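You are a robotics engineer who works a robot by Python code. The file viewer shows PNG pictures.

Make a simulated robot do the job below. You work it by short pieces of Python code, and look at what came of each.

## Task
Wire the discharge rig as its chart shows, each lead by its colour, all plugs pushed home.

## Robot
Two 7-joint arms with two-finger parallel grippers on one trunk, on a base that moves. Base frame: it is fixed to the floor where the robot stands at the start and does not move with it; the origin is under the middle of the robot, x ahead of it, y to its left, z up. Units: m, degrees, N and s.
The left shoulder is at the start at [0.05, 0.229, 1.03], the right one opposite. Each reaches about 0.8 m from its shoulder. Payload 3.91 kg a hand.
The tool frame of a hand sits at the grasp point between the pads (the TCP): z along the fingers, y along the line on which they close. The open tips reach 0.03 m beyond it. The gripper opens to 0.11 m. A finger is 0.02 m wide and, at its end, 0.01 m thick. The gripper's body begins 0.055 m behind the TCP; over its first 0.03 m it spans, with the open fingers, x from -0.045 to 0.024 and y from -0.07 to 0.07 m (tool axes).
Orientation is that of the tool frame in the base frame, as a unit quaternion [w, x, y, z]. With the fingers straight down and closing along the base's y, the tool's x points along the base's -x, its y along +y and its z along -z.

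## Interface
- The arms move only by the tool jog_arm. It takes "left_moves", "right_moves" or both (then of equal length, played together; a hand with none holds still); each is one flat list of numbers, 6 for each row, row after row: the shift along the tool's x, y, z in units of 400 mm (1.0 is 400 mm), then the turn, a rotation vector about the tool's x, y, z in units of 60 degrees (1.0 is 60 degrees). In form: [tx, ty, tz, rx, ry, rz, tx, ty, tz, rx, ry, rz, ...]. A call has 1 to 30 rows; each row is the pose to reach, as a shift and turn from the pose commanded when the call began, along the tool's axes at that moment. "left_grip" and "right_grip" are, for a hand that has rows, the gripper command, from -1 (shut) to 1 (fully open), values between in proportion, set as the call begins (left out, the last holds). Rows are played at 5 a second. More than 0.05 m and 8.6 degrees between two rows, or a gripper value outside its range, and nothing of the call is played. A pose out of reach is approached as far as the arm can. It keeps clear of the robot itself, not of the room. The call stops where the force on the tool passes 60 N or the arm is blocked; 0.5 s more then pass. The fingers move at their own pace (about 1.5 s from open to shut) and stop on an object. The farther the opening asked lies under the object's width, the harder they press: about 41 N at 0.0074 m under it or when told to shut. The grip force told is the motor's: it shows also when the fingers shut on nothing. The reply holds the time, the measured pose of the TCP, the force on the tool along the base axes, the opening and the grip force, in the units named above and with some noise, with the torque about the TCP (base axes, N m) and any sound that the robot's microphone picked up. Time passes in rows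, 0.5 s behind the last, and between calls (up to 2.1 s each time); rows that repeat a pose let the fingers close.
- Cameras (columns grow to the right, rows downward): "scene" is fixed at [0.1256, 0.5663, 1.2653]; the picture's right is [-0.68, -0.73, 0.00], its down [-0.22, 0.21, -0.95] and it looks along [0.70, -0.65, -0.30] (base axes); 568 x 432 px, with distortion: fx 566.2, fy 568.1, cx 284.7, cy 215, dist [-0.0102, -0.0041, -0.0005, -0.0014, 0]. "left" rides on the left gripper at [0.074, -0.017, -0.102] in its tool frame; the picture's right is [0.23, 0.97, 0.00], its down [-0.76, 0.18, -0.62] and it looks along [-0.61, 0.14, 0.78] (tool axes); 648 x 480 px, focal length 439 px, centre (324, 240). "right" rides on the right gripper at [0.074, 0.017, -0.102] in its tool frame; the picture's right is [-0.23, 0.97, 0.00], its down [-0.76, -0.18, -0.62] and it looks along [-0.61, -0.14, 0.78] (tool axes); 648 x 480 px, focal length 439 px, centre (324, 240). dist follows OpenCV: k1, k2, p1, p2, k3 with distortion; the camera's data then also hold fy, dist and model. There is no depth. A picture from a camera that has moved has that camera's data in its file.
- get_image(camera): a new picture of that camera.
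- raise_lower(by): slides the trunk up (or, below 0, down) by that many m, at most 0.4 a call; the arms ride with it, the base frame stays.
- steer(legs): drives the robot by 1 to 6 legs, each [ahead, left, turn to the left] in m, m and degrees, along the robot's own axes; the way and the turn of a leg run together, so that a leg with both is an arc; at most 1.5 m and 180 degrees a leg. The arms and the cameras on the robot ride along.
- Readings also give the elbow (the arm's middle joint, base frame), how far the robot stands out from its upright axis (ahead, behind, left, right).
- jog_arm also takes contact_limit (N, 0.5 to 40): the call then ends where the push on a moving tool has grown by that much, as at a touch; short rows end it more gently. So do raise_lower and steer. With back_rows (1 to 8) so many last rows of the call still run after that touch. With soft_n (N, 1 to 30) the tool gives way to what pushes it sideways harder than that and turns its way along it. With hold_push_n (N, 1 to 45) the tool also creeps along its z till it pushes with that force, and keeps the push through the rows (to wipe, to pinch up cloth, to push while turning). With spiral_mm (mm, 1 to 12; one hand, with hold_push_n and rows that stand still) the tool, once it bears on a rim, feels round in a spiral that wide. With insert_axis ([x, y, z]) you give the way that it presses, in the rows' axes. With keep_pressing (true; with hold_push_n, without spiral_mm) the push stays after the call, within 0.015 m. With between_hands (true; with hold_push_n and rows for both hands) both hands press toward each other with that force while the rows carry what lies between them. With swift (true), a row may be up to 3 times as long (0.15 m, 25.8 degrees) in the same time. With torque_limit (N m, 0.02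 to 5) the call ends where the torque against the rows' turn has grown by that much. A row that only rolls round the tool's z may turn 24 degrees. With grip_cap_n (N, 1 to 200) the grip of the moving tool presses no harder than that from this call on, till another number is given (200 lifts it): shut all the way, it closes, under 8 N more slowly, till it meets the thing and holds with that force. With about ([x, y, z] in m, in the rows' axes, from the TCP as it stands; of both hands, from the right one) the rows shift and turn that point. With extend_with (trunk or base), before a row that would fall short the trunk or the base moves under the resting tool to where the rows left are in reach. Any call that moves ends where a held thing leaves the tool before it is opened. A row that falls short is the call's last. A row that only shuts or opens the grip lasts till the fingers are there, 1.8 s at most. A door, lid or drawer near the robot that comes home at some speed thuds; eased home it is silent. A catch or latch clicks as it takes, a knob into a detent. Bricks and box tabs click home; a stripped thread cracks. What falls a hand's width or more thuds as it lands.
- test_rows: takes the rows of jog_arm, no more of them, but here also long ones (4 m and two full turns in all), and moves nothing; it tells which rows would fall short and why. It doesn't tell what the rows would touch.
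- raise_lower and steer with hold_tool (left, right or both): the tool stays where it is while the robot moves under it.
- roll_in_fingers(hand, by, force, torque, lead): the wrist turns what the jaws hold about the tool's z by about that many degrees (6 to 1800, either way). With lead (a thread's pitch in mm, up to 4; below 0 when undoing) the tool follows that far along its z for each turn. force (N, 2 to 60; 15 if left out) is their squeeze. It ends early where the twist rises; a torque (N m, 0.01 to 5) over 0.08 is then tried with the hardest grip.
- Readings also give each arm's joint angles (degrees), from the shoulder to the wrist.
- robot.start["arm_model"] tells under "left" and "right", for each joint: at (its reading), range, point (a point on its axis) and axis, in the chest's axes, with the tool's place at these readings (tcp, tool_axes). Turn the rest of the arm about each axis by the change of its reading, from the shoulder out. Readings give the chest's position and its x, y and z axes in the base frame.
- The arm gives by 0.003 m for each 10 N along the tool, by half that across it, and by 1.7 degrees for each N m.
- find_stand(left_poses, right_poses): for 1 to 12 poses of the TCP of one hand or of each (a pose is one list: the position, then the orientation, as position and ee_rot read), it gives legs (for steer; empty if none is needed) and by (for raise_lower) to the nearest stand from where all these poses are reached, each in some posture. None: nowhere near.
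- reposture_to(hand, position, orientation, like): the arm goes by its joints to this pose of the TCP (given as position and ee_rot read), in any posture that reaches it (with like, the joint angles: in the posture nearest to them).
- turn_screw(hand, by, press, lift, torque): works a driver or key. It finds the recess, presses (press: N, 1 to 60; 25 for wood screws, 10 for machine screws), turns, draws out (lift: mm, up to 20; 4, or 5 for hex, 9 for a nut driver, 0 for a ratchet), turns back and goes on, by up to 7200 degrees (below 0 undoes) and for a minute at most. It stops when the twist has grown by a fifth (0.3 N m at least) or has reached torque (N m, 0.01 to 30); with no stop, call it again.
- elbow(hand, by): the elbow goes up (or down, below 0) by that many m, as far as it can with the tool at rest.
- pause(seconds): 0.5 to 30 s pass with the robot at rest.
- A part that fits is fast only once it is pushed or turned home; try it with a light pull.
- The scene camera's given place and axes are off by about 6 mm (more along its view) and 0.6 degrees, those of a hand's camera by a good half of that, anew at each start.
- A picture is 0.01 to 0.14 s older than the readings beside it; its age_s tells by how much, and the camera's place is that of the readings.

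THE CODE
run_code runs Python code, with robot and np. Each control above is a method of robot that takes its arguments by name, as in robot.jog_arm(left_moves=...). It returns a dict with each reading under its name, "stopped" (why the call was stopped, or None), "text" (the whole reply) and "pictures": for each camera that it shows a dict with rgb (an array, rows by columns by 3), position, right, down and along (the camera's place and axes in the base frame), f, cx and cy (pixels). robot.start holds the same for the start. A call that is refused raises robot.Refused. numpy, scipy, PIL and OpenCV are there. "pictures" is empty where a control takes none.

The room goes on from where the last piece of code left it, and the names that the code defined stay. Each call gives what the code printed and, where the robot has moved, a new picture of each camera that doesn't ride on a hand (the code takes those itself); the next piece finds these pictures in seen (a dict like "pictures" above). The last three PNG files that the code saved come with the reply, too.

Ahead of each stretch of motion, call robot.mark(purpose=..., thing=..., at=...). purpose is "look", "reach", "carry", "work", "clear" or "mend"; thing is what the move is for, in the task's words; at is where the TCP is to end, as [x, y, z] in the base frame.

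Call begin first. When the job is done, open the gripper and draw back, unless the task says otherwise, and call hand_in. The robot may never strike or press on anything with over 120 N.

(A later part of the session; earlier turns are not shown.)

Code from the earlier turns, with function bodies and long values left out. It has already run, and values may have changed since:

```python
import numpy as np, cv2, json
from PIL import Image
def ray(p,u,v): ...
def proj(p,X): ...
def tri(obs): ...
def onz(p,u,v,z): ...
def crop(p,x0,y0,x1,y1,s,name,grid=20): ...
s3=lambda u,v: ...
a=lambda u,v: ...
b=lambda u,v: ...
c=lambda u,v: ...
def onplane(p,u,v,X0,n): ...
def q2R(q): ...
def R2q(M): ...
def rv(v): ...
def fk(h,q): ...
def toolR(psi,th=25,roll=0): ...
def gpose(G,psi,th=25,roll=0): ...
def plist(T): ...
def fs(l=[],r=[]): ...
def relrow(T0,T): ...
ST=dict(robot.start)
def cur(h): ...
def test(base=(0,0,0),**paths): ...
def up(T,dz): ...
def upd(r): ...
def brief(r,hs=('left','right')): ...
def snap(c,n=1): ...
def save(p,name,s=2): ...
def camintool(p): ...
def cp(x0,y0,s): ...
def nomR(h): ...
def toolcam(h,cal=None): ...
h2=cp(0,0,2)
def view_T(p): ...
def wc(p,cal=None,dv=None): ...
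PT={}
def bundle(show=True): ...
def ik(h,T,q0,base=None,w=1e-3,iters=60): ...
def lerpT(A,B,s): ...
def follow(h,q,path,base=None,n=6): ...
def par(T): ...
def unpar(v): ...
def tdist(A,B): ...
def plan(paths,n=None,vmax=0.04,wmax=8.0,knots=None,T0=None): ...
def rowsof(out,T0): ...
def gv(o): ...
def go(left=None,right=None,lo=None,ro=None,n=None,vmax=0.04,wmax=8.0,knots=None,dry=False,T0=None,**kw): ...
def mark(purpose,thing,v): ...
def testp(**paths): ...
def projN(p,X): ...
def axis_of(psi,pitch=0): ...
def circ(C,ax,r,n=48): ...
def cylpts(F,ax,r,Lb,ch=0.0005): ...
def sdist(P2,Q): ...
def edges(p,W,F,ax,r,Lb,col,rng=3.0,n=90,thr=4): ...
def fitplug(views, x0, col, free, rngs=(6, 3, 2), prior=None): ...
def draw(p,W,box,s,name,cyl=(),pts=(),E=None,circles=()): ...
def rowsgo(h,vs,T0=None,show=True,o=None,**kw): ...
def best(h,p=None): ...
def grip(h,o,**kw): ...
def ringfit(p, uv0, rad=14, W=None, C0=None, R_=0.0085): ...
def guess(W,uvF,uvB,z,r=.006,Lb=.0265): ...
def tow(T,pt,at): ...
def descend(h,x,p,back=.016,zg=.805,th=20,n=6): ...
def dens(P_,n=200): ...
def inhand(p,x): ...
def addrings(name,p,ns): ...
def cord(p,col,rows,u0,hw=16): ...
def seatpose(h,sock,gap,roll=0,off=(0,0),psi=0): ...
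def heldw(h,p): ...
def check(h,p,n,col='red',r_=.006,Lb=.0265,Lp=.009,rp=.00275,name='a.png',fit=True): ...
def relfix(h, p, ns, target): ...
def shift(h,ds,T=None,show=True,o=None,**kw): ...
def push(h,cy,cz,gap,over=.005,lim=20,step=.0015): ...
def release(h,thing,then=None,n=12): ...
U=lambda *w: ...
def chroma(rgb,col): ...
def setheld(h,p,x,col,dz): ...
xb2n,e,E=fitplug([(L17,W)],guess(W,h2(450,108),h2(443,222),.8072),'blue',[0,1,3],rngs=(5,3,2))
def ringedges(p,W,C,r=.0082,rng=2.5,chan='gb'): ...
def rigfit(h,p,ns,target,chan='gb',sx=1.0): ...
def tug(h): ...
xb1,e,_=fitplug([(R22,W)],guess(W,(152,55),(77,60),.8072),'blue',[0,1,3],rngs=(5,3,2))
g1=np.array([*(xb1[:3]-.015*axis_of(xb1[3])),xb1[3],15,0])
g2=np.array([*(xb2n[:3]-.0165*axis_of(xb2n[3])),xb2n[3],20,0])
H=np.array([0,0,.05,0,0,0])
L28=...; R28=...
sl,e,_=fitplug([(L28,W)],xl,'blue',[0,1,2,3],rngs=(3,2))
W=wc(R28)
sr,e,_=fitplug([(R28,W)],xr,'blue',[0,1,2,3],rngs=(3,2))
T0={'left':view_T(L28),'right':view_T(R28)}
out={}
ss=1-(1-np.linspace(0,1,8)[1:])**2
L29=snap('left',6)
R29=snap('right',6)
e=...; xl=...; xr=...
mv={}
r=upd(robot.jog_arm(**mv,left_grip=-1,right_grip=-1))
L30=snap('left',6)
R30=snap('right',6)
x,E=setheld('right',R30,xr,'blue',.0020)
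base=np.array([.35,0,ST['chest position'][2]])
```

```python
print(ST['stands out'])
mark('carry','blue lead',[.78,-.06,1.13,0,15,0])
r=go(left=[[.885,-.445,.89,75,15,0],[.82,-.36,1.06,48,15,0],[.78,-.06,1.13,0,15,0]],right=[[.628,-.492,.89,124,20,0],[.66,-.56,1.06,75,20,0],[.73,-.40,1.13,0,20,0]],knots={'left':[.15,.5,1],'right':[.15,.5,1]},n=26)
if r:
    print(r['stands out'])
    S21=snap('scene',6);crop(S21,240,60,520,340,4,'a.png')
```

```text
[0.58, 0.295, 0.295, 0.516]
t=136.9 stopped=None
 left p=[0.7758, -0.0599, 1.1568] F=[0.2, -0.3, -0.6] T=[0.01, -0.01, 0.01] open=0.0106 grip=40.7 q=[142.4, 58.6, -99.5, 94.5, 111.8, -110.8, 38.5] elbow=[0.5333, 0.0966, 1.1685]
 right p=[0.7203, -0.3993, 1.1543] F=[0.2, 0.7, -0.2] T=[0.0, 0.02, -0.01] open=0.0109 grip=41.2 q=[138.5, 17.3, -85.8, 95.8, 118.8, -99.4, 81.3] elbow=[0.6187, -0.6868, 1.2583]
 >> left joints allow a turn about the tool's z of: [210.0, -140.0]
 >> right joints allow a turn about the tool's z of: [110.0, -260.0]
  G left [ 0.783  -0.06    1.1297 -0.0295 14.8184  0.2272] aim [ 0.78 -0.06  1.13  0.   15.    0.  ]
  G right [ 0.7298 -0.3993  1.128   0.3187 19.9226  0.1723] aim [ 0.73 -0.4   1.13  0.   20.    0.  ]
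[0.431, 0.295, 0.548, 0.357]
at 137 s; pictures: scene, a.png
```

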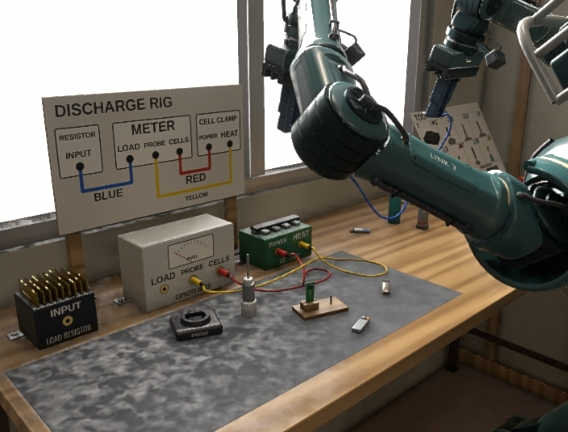

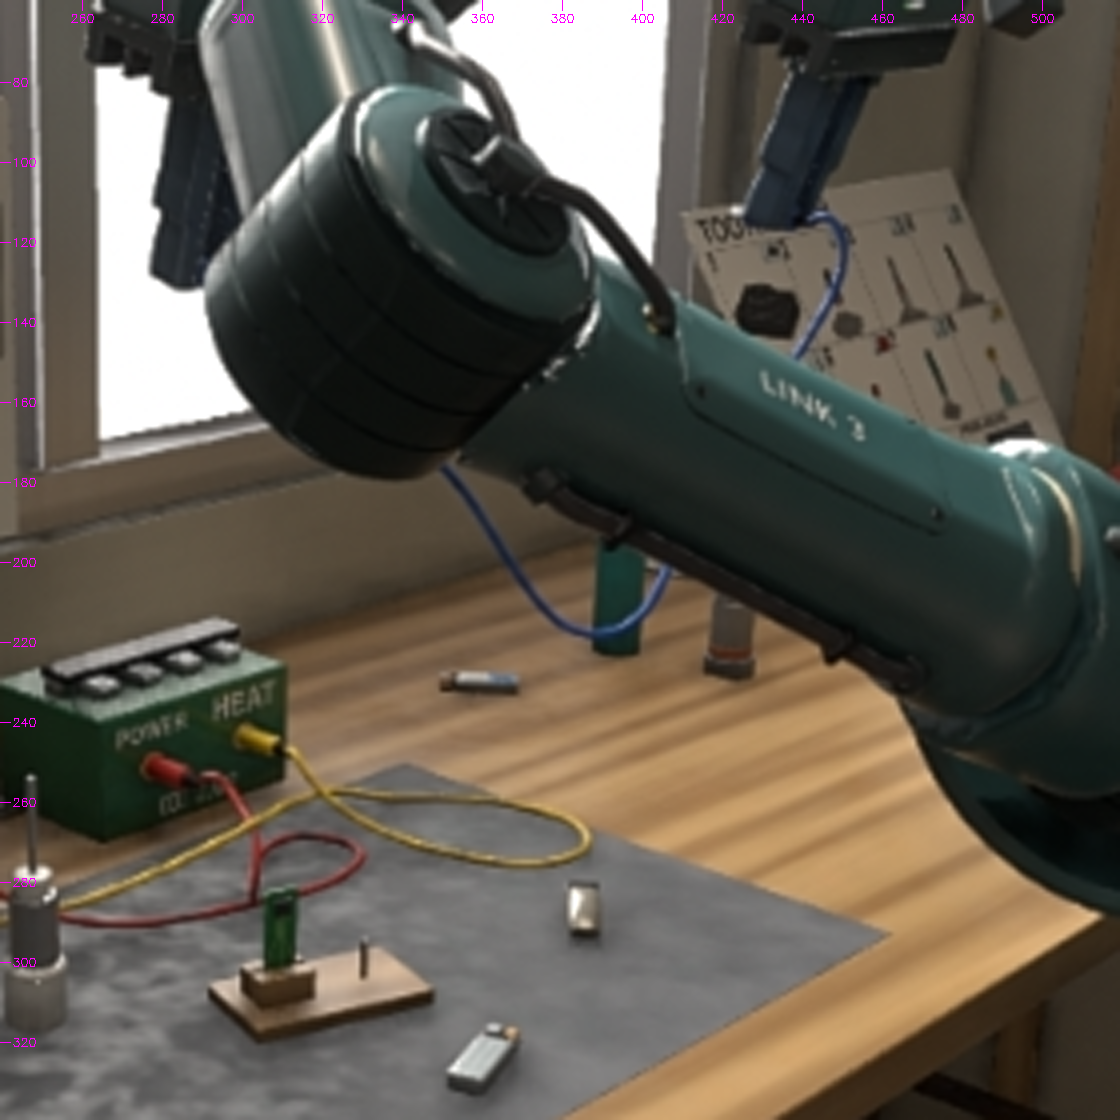

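```python
print(onplane(wc(S21),387,218,[.70,0,0],np.array([1.,0,0])))
gL=seatpose('right',PT['LOAD'],.017);gI=seatpose('left',PT['INPUT'],.017);print(gL,gI)
mark('carry','blue lead, plug to the meter LOAD socket',gL)
r=upd(robot.steer(legs=[[-0.02,0.385,0]]));brief(r);print(r['robot x, y, heading'])
L31=snap('left',4);R31=snap('right',4);save(L31,'a.png',1);save(R31,'b.png',1)
```

```text
[ 0.7    -0.225   0.9644]
[ 0.9287  0.0785  0.8344 -0.     20.3997 -0.    ] [ 0.9281  0.2567  0.8337 -0.     15.0048 -0.    ]
t=140.8 stopped=None
 left p=[0.7516, 0.3297, 1.1574] F=[0.1, -0.5, -0.2] T=[-0.03, -0.04, -0.01] open=0.0106 grip=40.7 q=[142.4, 58.6, -99.5, 94.5, 111.8, -110.8, 38.6] elbow=[0.5082, 0.4859, 1.1725]
 right p=[0.7001, -0.0106, 1.1555] F=[0.8, 0.2, 0.6] T=[-0.02, -0.02, -0.02] open=0.0109 grip=40.9 q=[138.5, 17.4, -85.7, 95.8, 118.8, -99.4, 81.3] elbow=[0.6025, -0.2978, 1.2607]
[0.3522, -0.0019, 0.5]
at 141 s; pictures: scene, a.png, b.png
```

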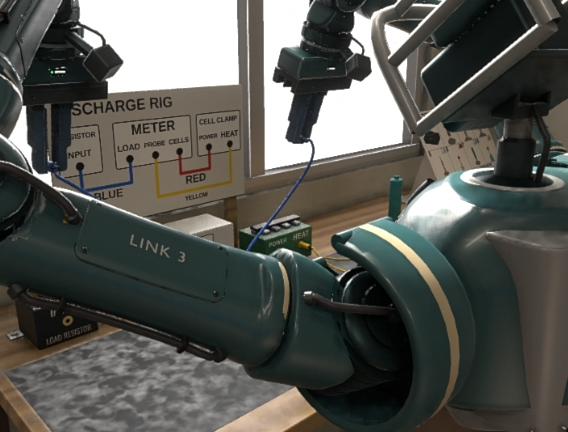

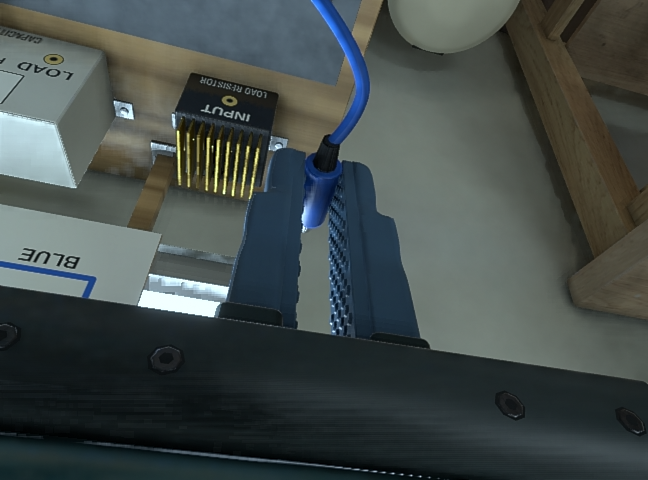

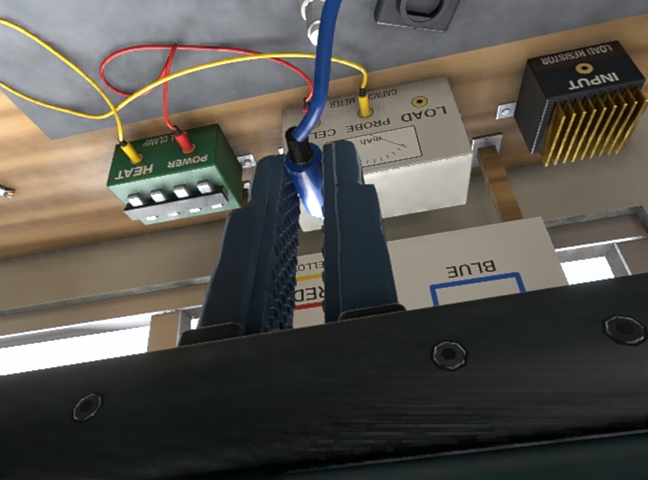

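```python
r=go(right=[[.82,.095,1.10,0,20,0],[.908,.098,.96,0,20,0],[.923,.083,.86,0,20.4,0],gL],left=[[.84,.42,1.13,0,15,0],[.89,.45,1.08,5,15,0],[.90,.45,1.045,10,15,0],[.90,.45,1.04,10,15,0]],knots={'left':[.33,.66,.9,1],'right':[.33,.66,.9,1]},vmax=.026)
if r:
    R32=snap('right',8);m=rigfit('right',R32,['PROBE','LOAD','CELLS'],'LOAD');check('right',R32,'LOAD',fit=False);save(R32,'b.png')
```

```text
t=145.3 stopped=None
 left p=[0.8922, 0.4479, 1.0663] F=[-0.3, -0.3, -0.4] T=[0.0, 0.01, 0.03] open=0.0106 grip=41.2 q=[124.0, 53.6, -104.3, 64.5, 97.1, -96.5, 18.6] elbow=[0.5659, 0.4714, 1.1424]
 right p=[0.9204, 0.0795, 0.8602] F=[-0.1, -0.6, -0.5] T=[-0.02, 0.0, -0.01] open=0.0109 grip=41.1 q=[102.4, -5.5, -109.6, 61.6, 92.0, -69.6, 68.7] elbow=[0.7023, -0.1764, 1.0907]
 >> left joints allow a turn about the tool's z of: [190.0, -150.0]
 >> right joints allow a turn about the tool's z of: [100.0, -240.0]
  G left [ 0.8993  0.4492  1.0392  9.6361 14.8983 -0.2449] aim [ 0.9   0.45  1.04 10.   15.    0.  ]
  G right [ 0.9302  0.0796  0.834  -0.1647 20.3939 -0.379 ] aim [ 0.9287  0.0785  0.8344 -0.     20.3997 -0.    ]
offset [ 1.18  0.19  0.26 -0.05] {'PROBE': 57, 'LOAD': 24, 'CELLS': 49} res 0.21 miss y,z [-0.11  0.24] gap 16.3
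plug front [0.9451 0.0792 0.8364] axis [ 1.     -0.0028 -0.001 ] socket [0.9603 0.0788 0.8364]
miss y,z mm [-0.29 -0.03] gap 15.2
at 145 s; pictures: scene, a.png, b.png
```

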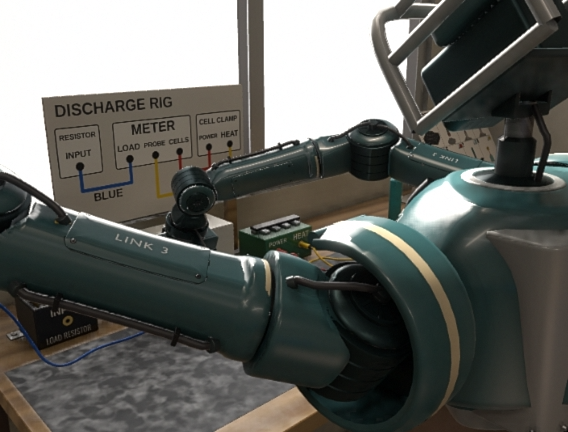

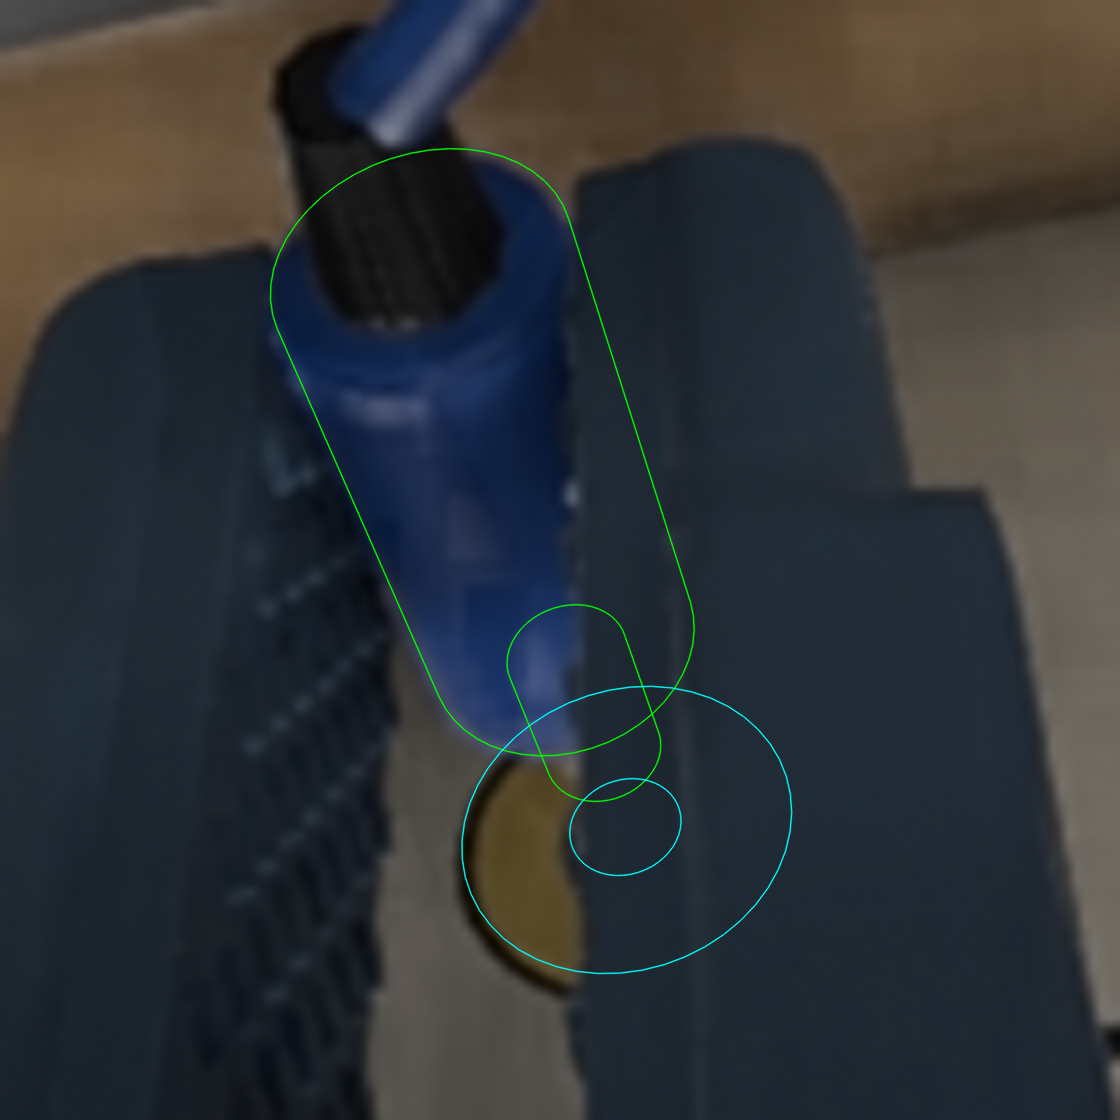

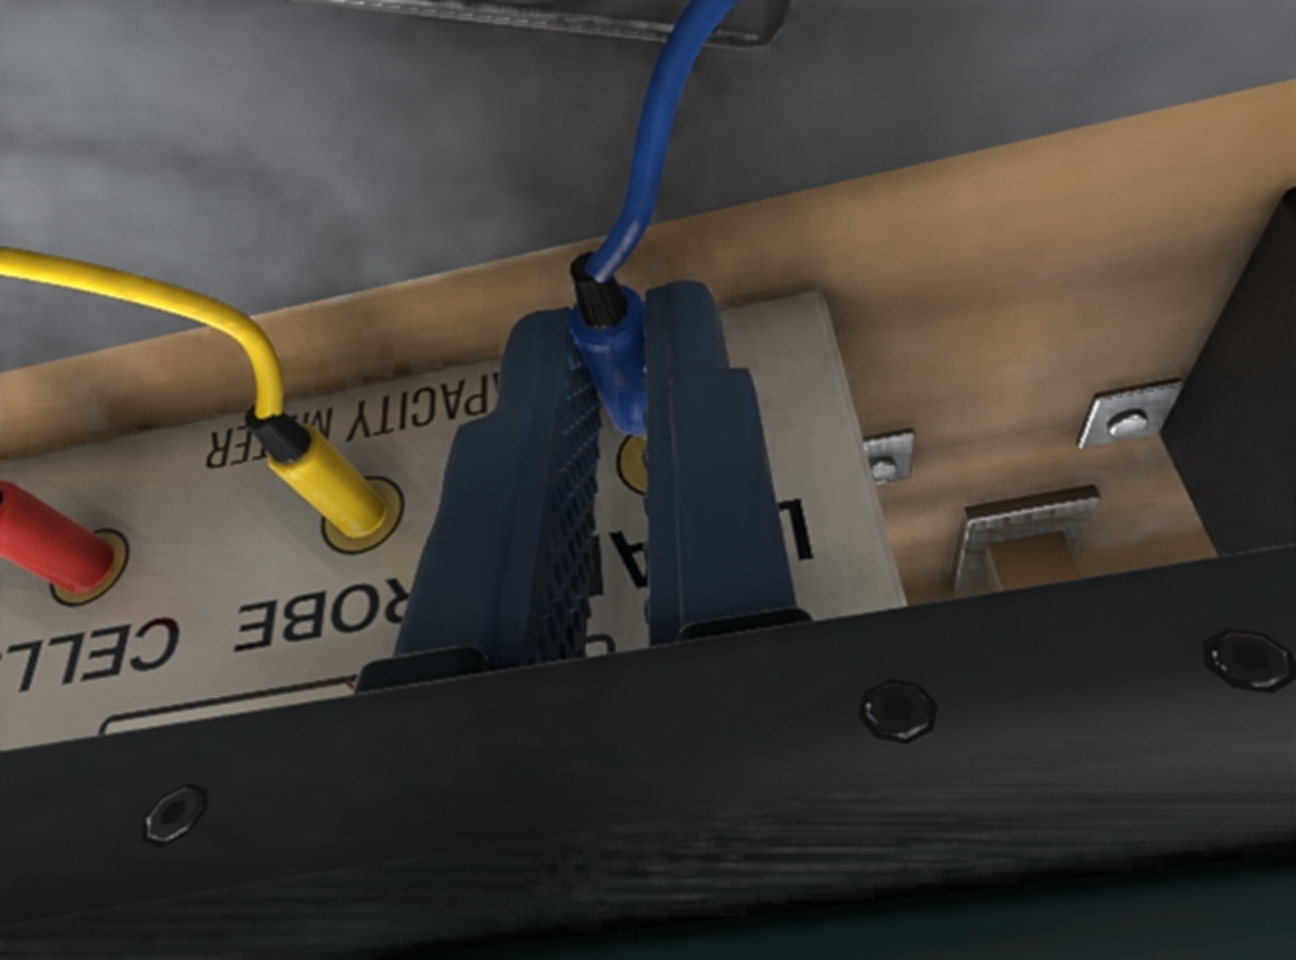

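```python
mark('work','blue lead, plug into the meter LOAD socket',seatpose('right',PT['LOAD'],0))
r=push('right',-.0001,.0001,.0165,over=.005,lim=18)
R33=snap('right',8);m=rigfit('right',R33,['PROBE','LOAD','CELLS'],'LOAD');check('right',R33,'LOAD',fit=False)
```

```text
t=148.6 stopped=None
 right p=[0.9355, 0.0796, 0.8621] F=[-15.7, -5.5, 2.2] T=[-0.13, 0.41, -0.2] open=0.0109 grip=41.4 q=[100.5, -8.0, -108.5, 53.6, 93.2, -71.3, 63.1] elbow=[0.7023, -0.1646, 1.0811]
 >> right joints allow a turn about the tool's z of: [110.0, -230.0]
 >> heard: snap
  G [ 0.9448  0.0796  0.8357 -0.2259 19.3389 -0.0385]
offset [ 0.36 -0.08  0.5  -0.04] {'PROBE': 58, 'LOAD': 19, 'CELLS': 50} res 0.14 miss y,z [-0.68 -0.68] gap 1.2
plug front [0.9594 0.0795 0.8376] axis [ 0.9998 -0.0059 -0.0207] socket [0.9603 0.0788 0.8364]
miss y,z mm [-0.6  -1.19] gap 0.9
at 149 s; pictures: scene, a.png
```

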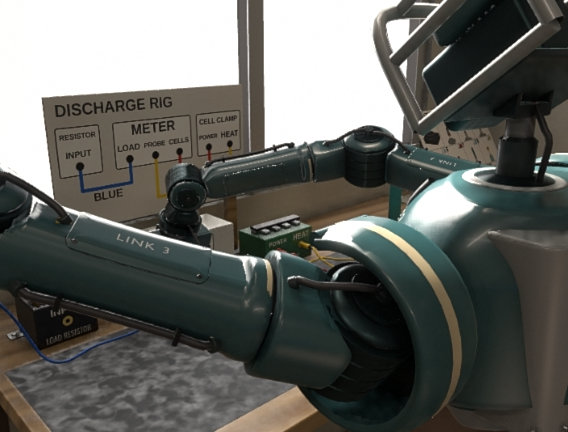

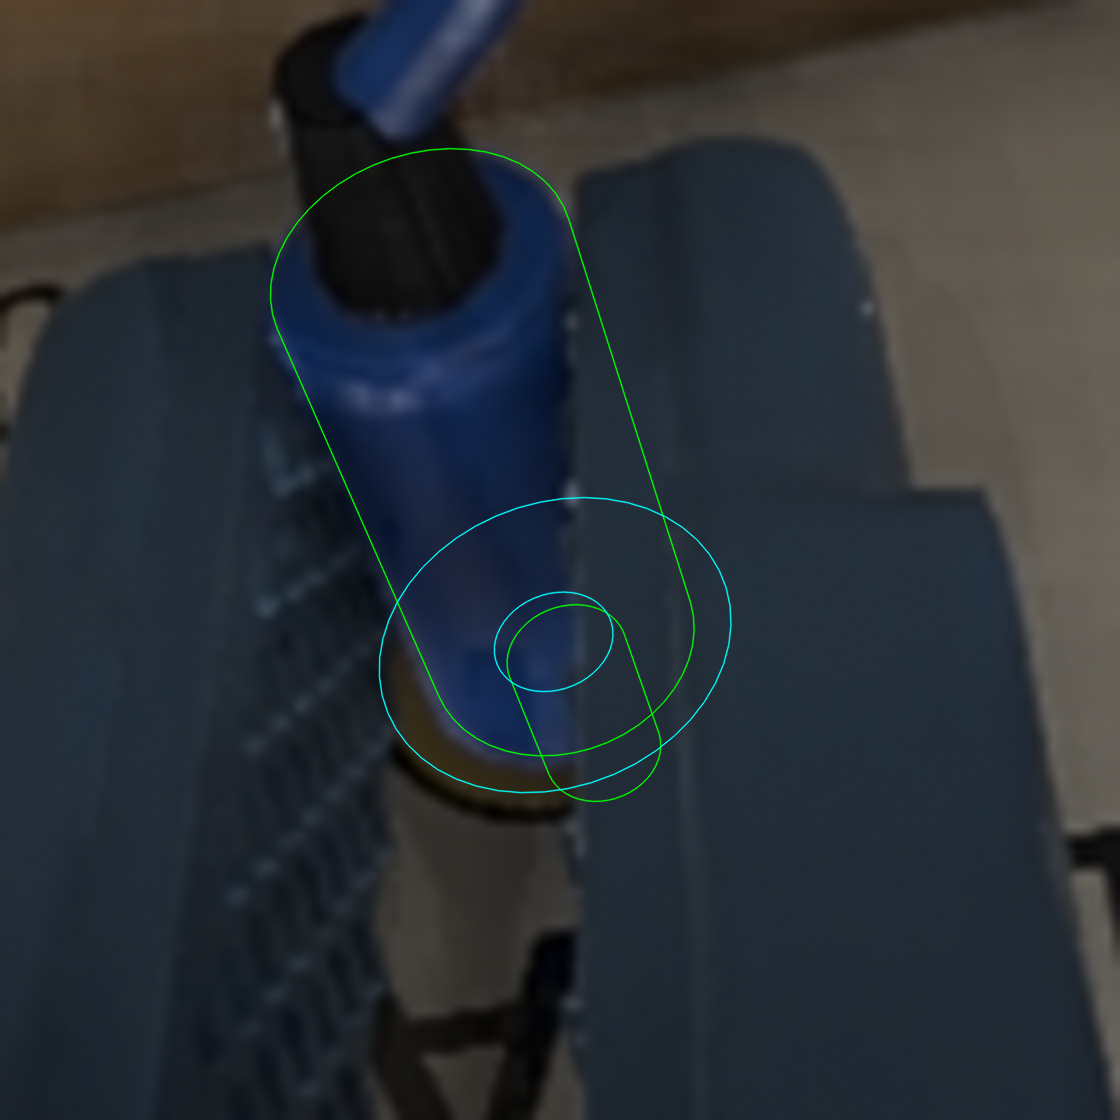

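```python
d=.0069;r=shift('right',[[-d*.45,-.0001,0],[-d*.85,-.0003,.0001],[-d,-.0003,.0001],[-d,-.0003,.0001]])
R34=snap('right',8);m=rigfit('right',R34,['PROBE','LOAD','CELLS'],'LOAD');check('right',R34,'LOAD',fit=False)
```

```text
t=149.4 stopped=None
 right p=[0.935, 0.0793, 0.8617] F=[-1.5, -0.4, 1.3] T=[0.03, 0.08, -0.01] open=0.0109 grip=41.3 q=[101.8, -7.2, -110.1, 56.0, 93.8, -69.4, 64.7] elbow=[0.7043, -0.1708, 1.0879]
 >> right joints allow a turn about the tool's z of: [110.0, -230.0]
  G [ 0.9446  0.0794  0.8354 -0.1654 20.1481 -0.3784]
offset [ 0.76  0.51  1.01 -0.03] {'PROBE': 57, 'LOAD': 20, 'CELLS': 46} res 0.23 miss y,z [-0.75 -0.9 ] gap 1.6
plug front [0.9595 0.0801 0.8383] axis [ 1.     -0.0026 -0.0041] socket [0.9603 0.0788 0.8364]
miss y,z mm [-1.27 -1.92] gap 0.8
at 149 s; pictures: scene, a.png
```

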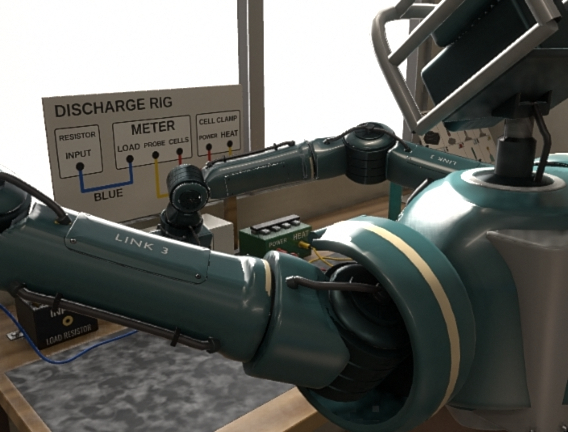

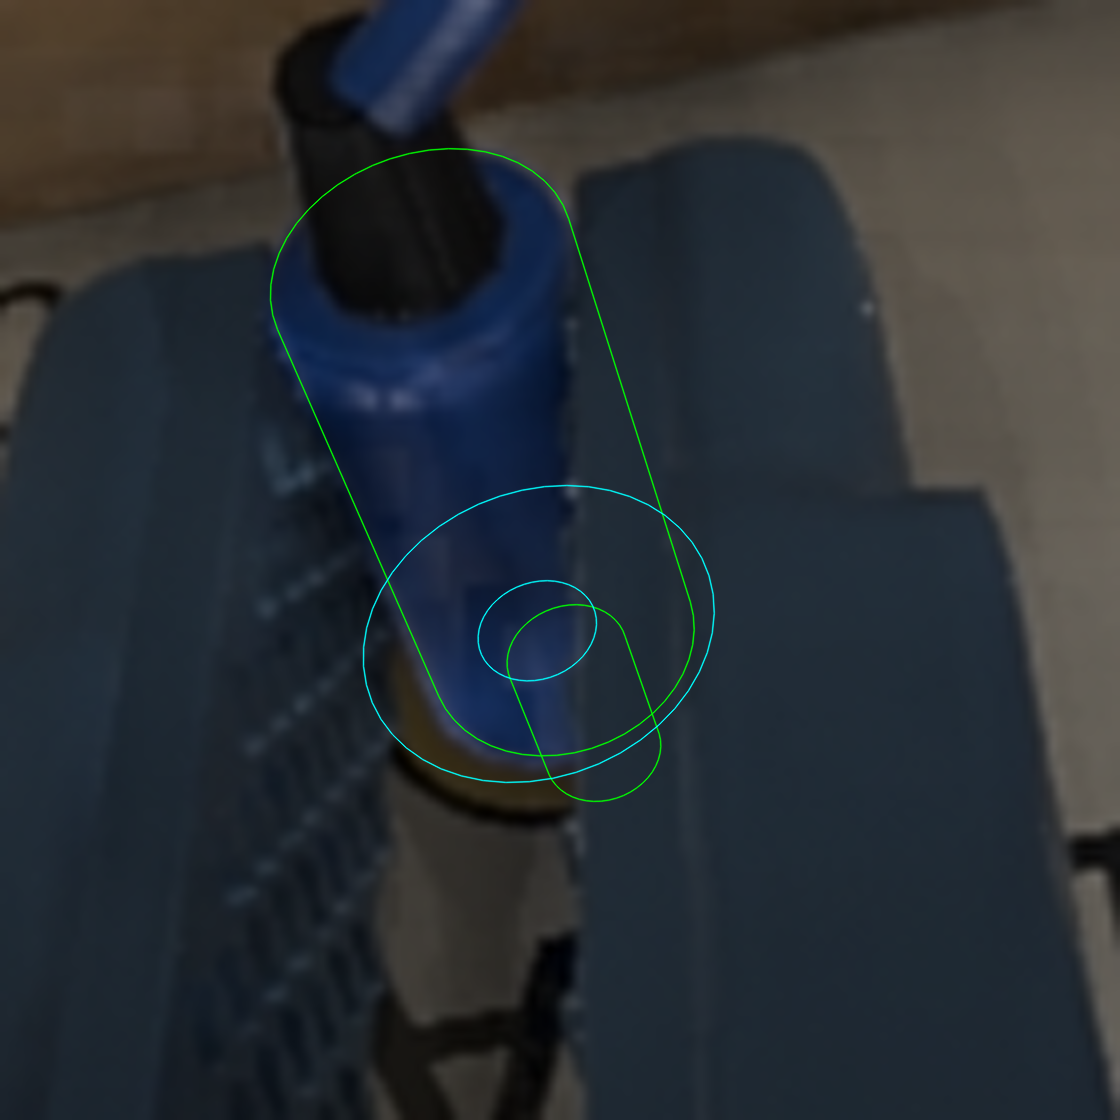

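```python
r=shift('right',[[-.002,0,0]]*2)
R35=snap('right',8);m=rigfit('right',R35,['PROBE','LOAD','CELLS'],'LOAD')
sh,_=cv2.phaseCorrelate(R34['rgb'][200:330,20:190].mean(2),R35['rgb'][200:330,20:190].mean(2));print('picture moved',sh)
if ST['right_wrist_force'][0]>1.5 and np.hypot(*sh)<.8:
    r=release('right','blue lead, plug in LOAD')
    R36=snap('right',8);save(R36,'a.png')
```

```text
t=149.9 stopped=None
 right p=[0.934, 0.0798, 0.861] F=[3.4, 1.7, 0.6] T=[0.06, -0.06, 0.04] open=0.0109 grip=41.2 q=[101.9, -7.0, -110.2, 56.7, 93.4, -69.1, 65.2] elbow=[0.7041, -0.1676, 1.088]
 >> right joints allow a turn about the tool's z of: [110.0, -230.0]
  G [ 0.9438  0.0799  0.8348 -0.1643 20.5067 -0.3791]
offset [ 0.45  0.03  0.2  -0.06] {'PROBE': 57, 'LOAD': 21, 'CELLS': 47} res 0.19 miss y,z [-0.56 -0.55] gap 1.4
picture moved (0.028099779893409504, 1.0959337817065489)
at 150 s; pictures: scene
```

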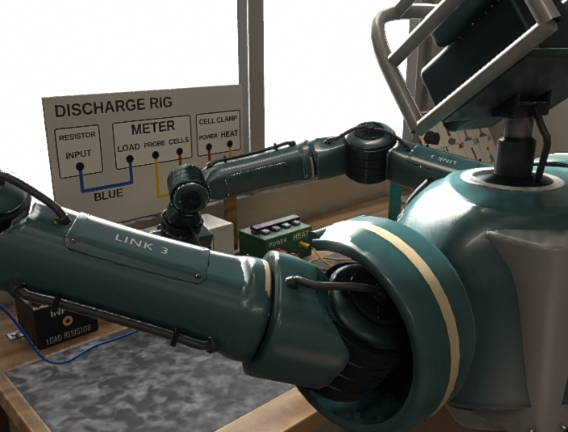

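```python
Image.fromarray(np.hstack([cv2.resize(np.clip(p['rgb'][185:240,290:335].astype(float)*2,0,255).astype(np.uint8),None,fx=11,fy=11,interpolation=cv2.INTER_CUBIC) for p in(R33,R34,R35)])).save('a.png')
for p in (R33,R34,R35):
    f=p['rgb'][205:232,314:320].astype(float).mean(1);print((f[:,2]-f[:,0]).round(0).astype(int).tolist());print(f.mean(1).round(0).astype(int).tolist())
for a_,b_ in((R33,R34),(R34,R35)):
    print([np.round(cv2.phaseCorrelate(a_['rgb'][y0:y1,x0:x1].mean(2),b_['rgb'][y0:y1,x0:x1].mean(2))[0],2) for(x0,y0,x1,y1) in((20,200,190,330),(420,170,620,270),(275,120,330,175))])
```

```text
[56, 57, 59, 61, 62, 62, 62, 61, 60, 60, 58, 54, 41, 20, -4, -19, -23, -23, -17, -10, -5, -4, -4, -4, -5, -5, -5]
[49, 51, 52, 49, 50, 50, 51, 51, 50, 50, 51, 51, 52, 51, 40, 34, 35, 37, 34, 12, 16, 43, 45, 43, 44, 44, 45]
[53, 54, 56, 57, 60, 60, 60, 59, 58, 57, 57, 53, 42, 21, -3, -18, -24, -24, -19, -10, -3, -2, -3, -4, -5, -6, -5]
[57, 59, 60, 57, 50, 49, 50, 49, 49, 49, 49, 50, 52, 52, 40, 35, 34, 37, 38, 15, 6, 28, 44, 44, 43, 44, 44]
[58, 57, 57, 59, 63, 66, 67, 67, 66, 66, 66, 62, 48, 24, -2, -19, -25, -25, -20, -11, -3, -1, -3, -4, -5, -5, -6]
[66, 68, 70, 66, 53, 49, 50, 49, 49, 48, 48, 49, 56, 56, 43, 36, 36, 38, 40, 19, 3, 22, 47, 47, 46, 46, 47]
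[array([0.05, 1.77]), array([-1.27, -2.36]), array([-0.06, -0.16])]
[array([0.03, 1.1 ]), array([-0.46, -1.09]), array([0.07, 0.05])]
at 150 s; pictures: a.png
```

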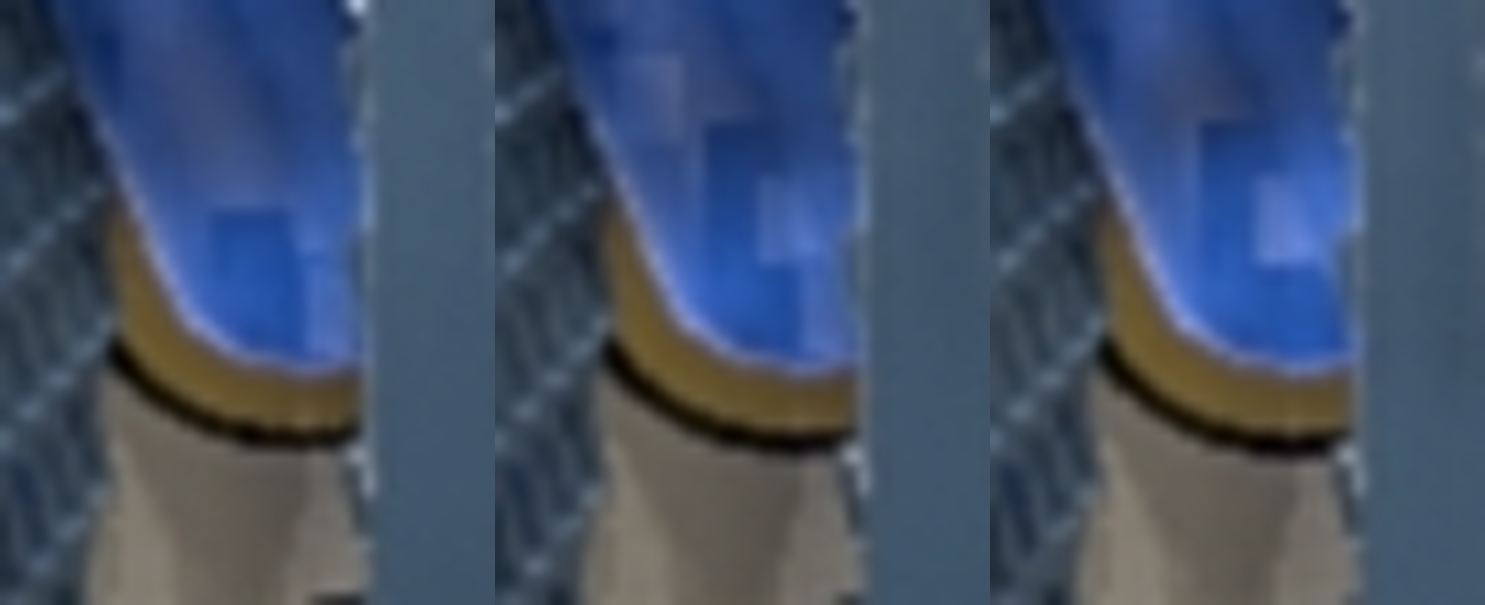

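```python
r=release('right','blue lead, plug in LOAD')
R36=snap('right',8);save(R36,'c.png')
mark('carry','blue lead, plug to the resistor INPUT socket',gI)
r=go(right=[[.90,.06,.97,0,20,0],[.80,-.05,1.04,0,15,0],[.70,-.15,1.08,0,5,0]],left=[[.905,.43,.95,5,15,0],[.918,.36,.875,0,15,0],[.922,.28,.843,0,15,0],gI],vmax=.022)
if r:
    L32=snap('left',8);m=rigfit('left',L32,['INPUT'],'INPUT');check('left',L32,'INPUT',fit=False);save(L32,'b.png')
```

```text
t=151.6 stopped=None
 right p=[0.9198, 0.0786, 0.9196] F=[0.4, -0.3, 0.6] T=[0.01, -0.02, 0.0] open=0.0297 grip=0.0 q=[107.2, -5.6, -105.7, 59.2, 95.4, -75.3, 65.0] elbow=[0.6956, -0.1748, 1.1181]
 >> right joints allow a turn about the tool's z of: [110.0, -230.0]
  G [ 0.9295  0.0786  0.8933 -0.2055 20.2813 -0.1532]
t=156.0 stopped=None
 left p=[0.9222, 0.2556, 0.8614] F=[0.3, -0.4, 0.2] T=[-0.02, 0.03, -0.03] open=0.0106 grip=40.7 q=[105.2, 43.2, -110.4, 86.1, 91.7, -69.5, 42.7] elbow=[0.6326, 0.4304, 1.0898]
 right p=[0.6986, -0.15, 1.1078] F=[0.1, -0.8, -0.5] T=[0.01, 0.0, -0.02] open=0.0297 grip=0.1 q=[134.3, 41.4, -90.9, 107.6, 126.4, -104.1, 70.9] elbow=[0.5786, -0.4155, 1.2051]
 >> left joints allow a turn about the tool's z of: [210.0, -130.0]
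 >> right joints allow a turn about the tool's z of: [120.0, -250.0]
  G left [ 0.9295  0.2555  0.8344  0.4091 15.1727  0.4014] aim [ 0.9281  0.2567  0.8337 -0.     15.0048 -0.    ]
  G right [ 0.7011 -0.1499  1.0799  0.005   5.0438 -0.1145] aim [ 0.7  -0.15  1.08  0.    5.    0.  ]
offset [ 0.21  0.03  0.11 -0.04] {'INPUT': 34} res 0.17 miss y,z [ 1.19 -0.23] gap 15.7
plug front [0.9455 0.2554 0.8366] axis [1.     0.0071 0.0024] socket [0.961  0.2567 0.8363]
miss y,z mm [ 1.15 -0.34] gap 15.5
at 156 s; pictures: scene, c.png, a.png, b.png
```

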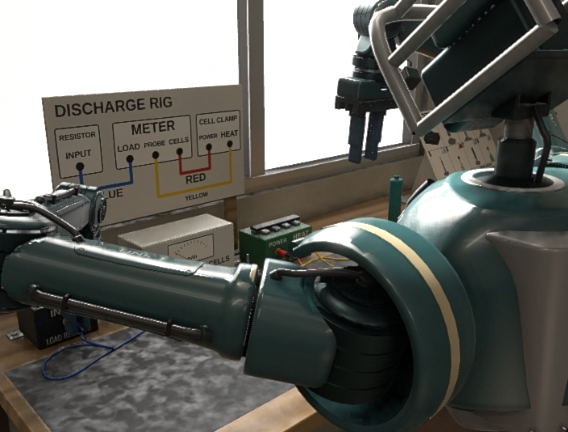

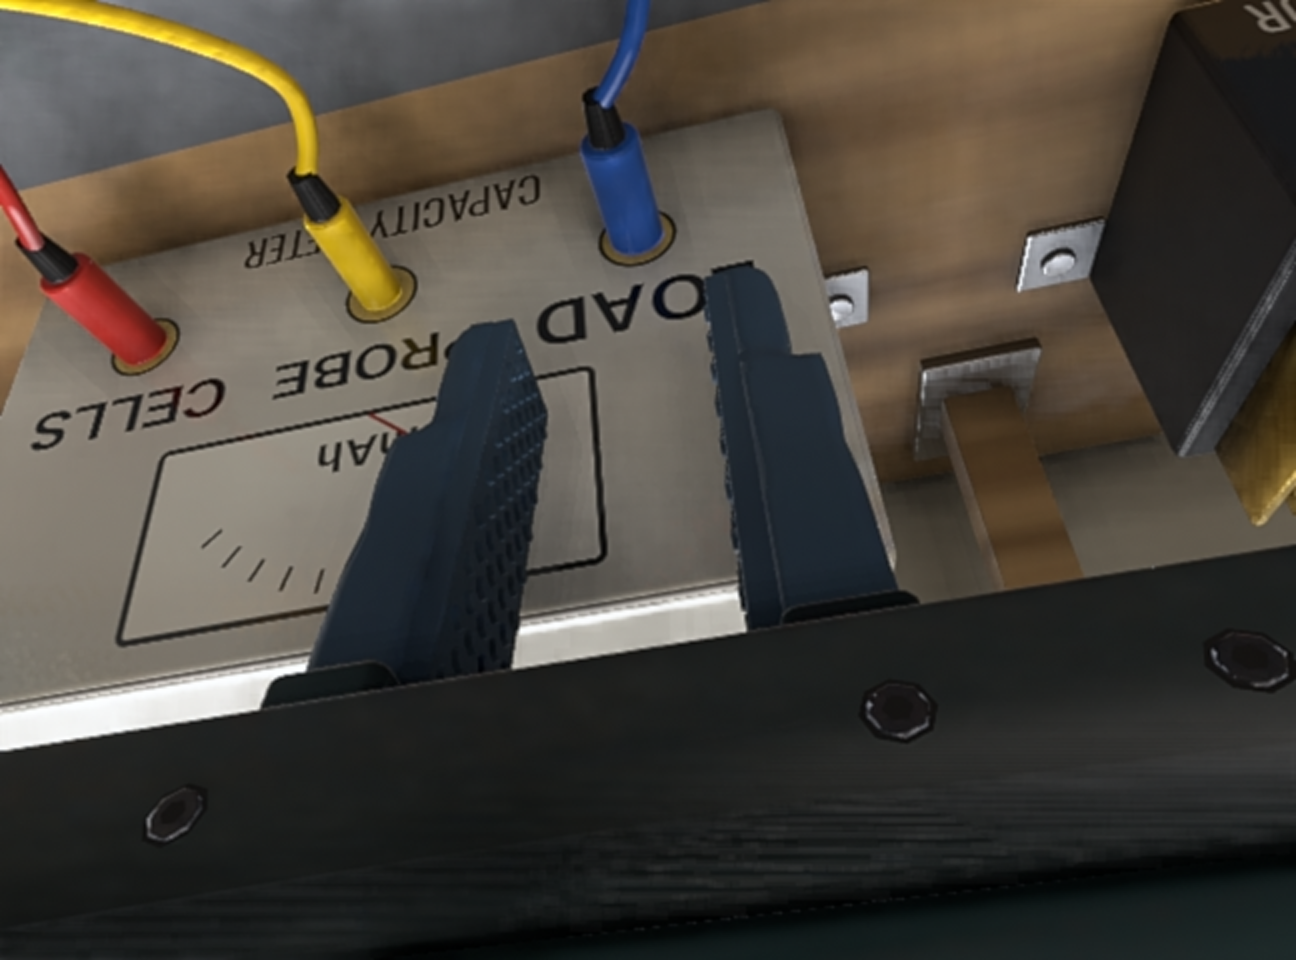

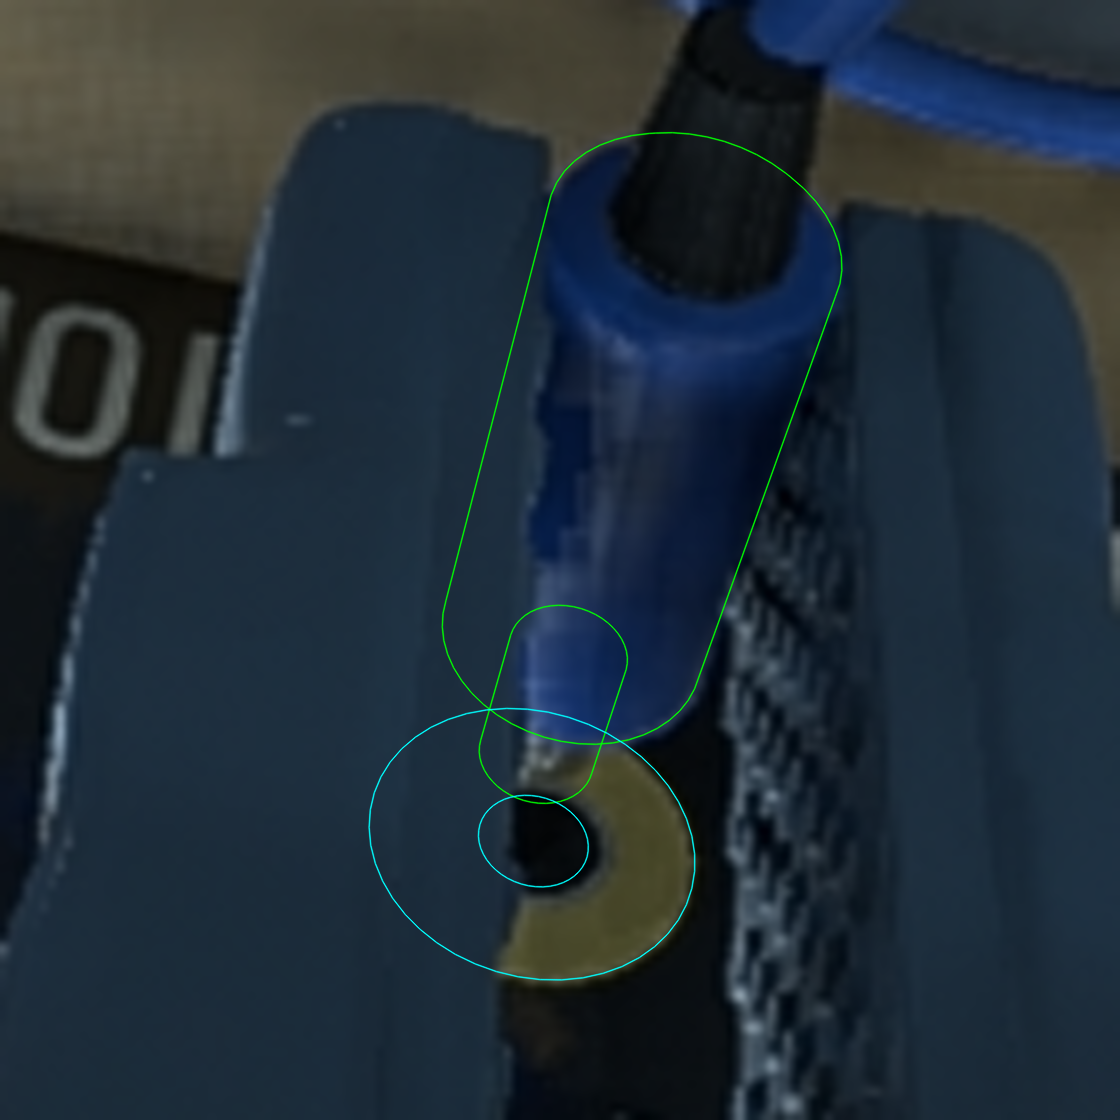

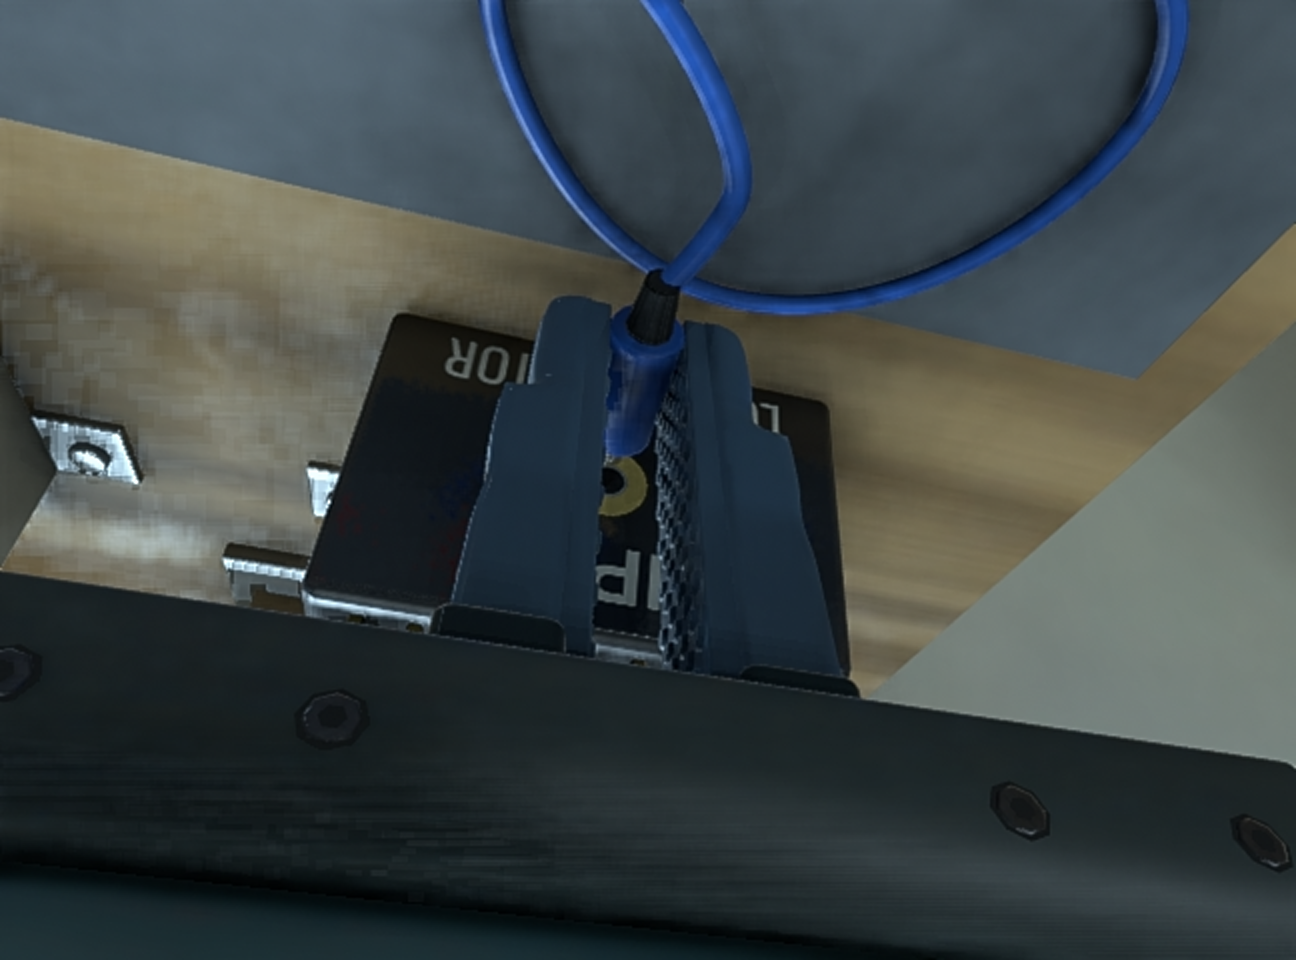

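```python
mark('work','blue lead, plug into the resistor INPUT socket',seatpose('left',PT['INPUT'],0))
r=push('left',.0011,-.0001,.016,over=.0052,lim=18)
L33=snap('left',8);check('left',L33,'INPUT',fit=False)
```

```text
t=158.8 stopped=None
 left p=[0.9374, 0.2575, 0.8628] F=[-11.7, 2.1, 1.4] T=[0.03, 0.24, -0.01] open=0.0106 grip=41.4 q=[103.7, 40.3, -109.4, 79.9, 93.2, -70.4, 39.2] elbow=[0.6387, 0.4166, 1.0835]
 >> left joints allow a turn about the tool's z of: [210.0, -130.0]
 >> heard: snap
  G [ 0.9443  0.2575  0.8357  0.455  14.2498  0.0569]
plug front [0.9612 0.2572 0.8368] axis [ 0.9999  0.0088 -0.0125] socket [0.961  0.2567 0.8363]
miss y,z mm [-0.51 -0.55] gap -0.2
at 159 s; pictures: scene, a.png
```

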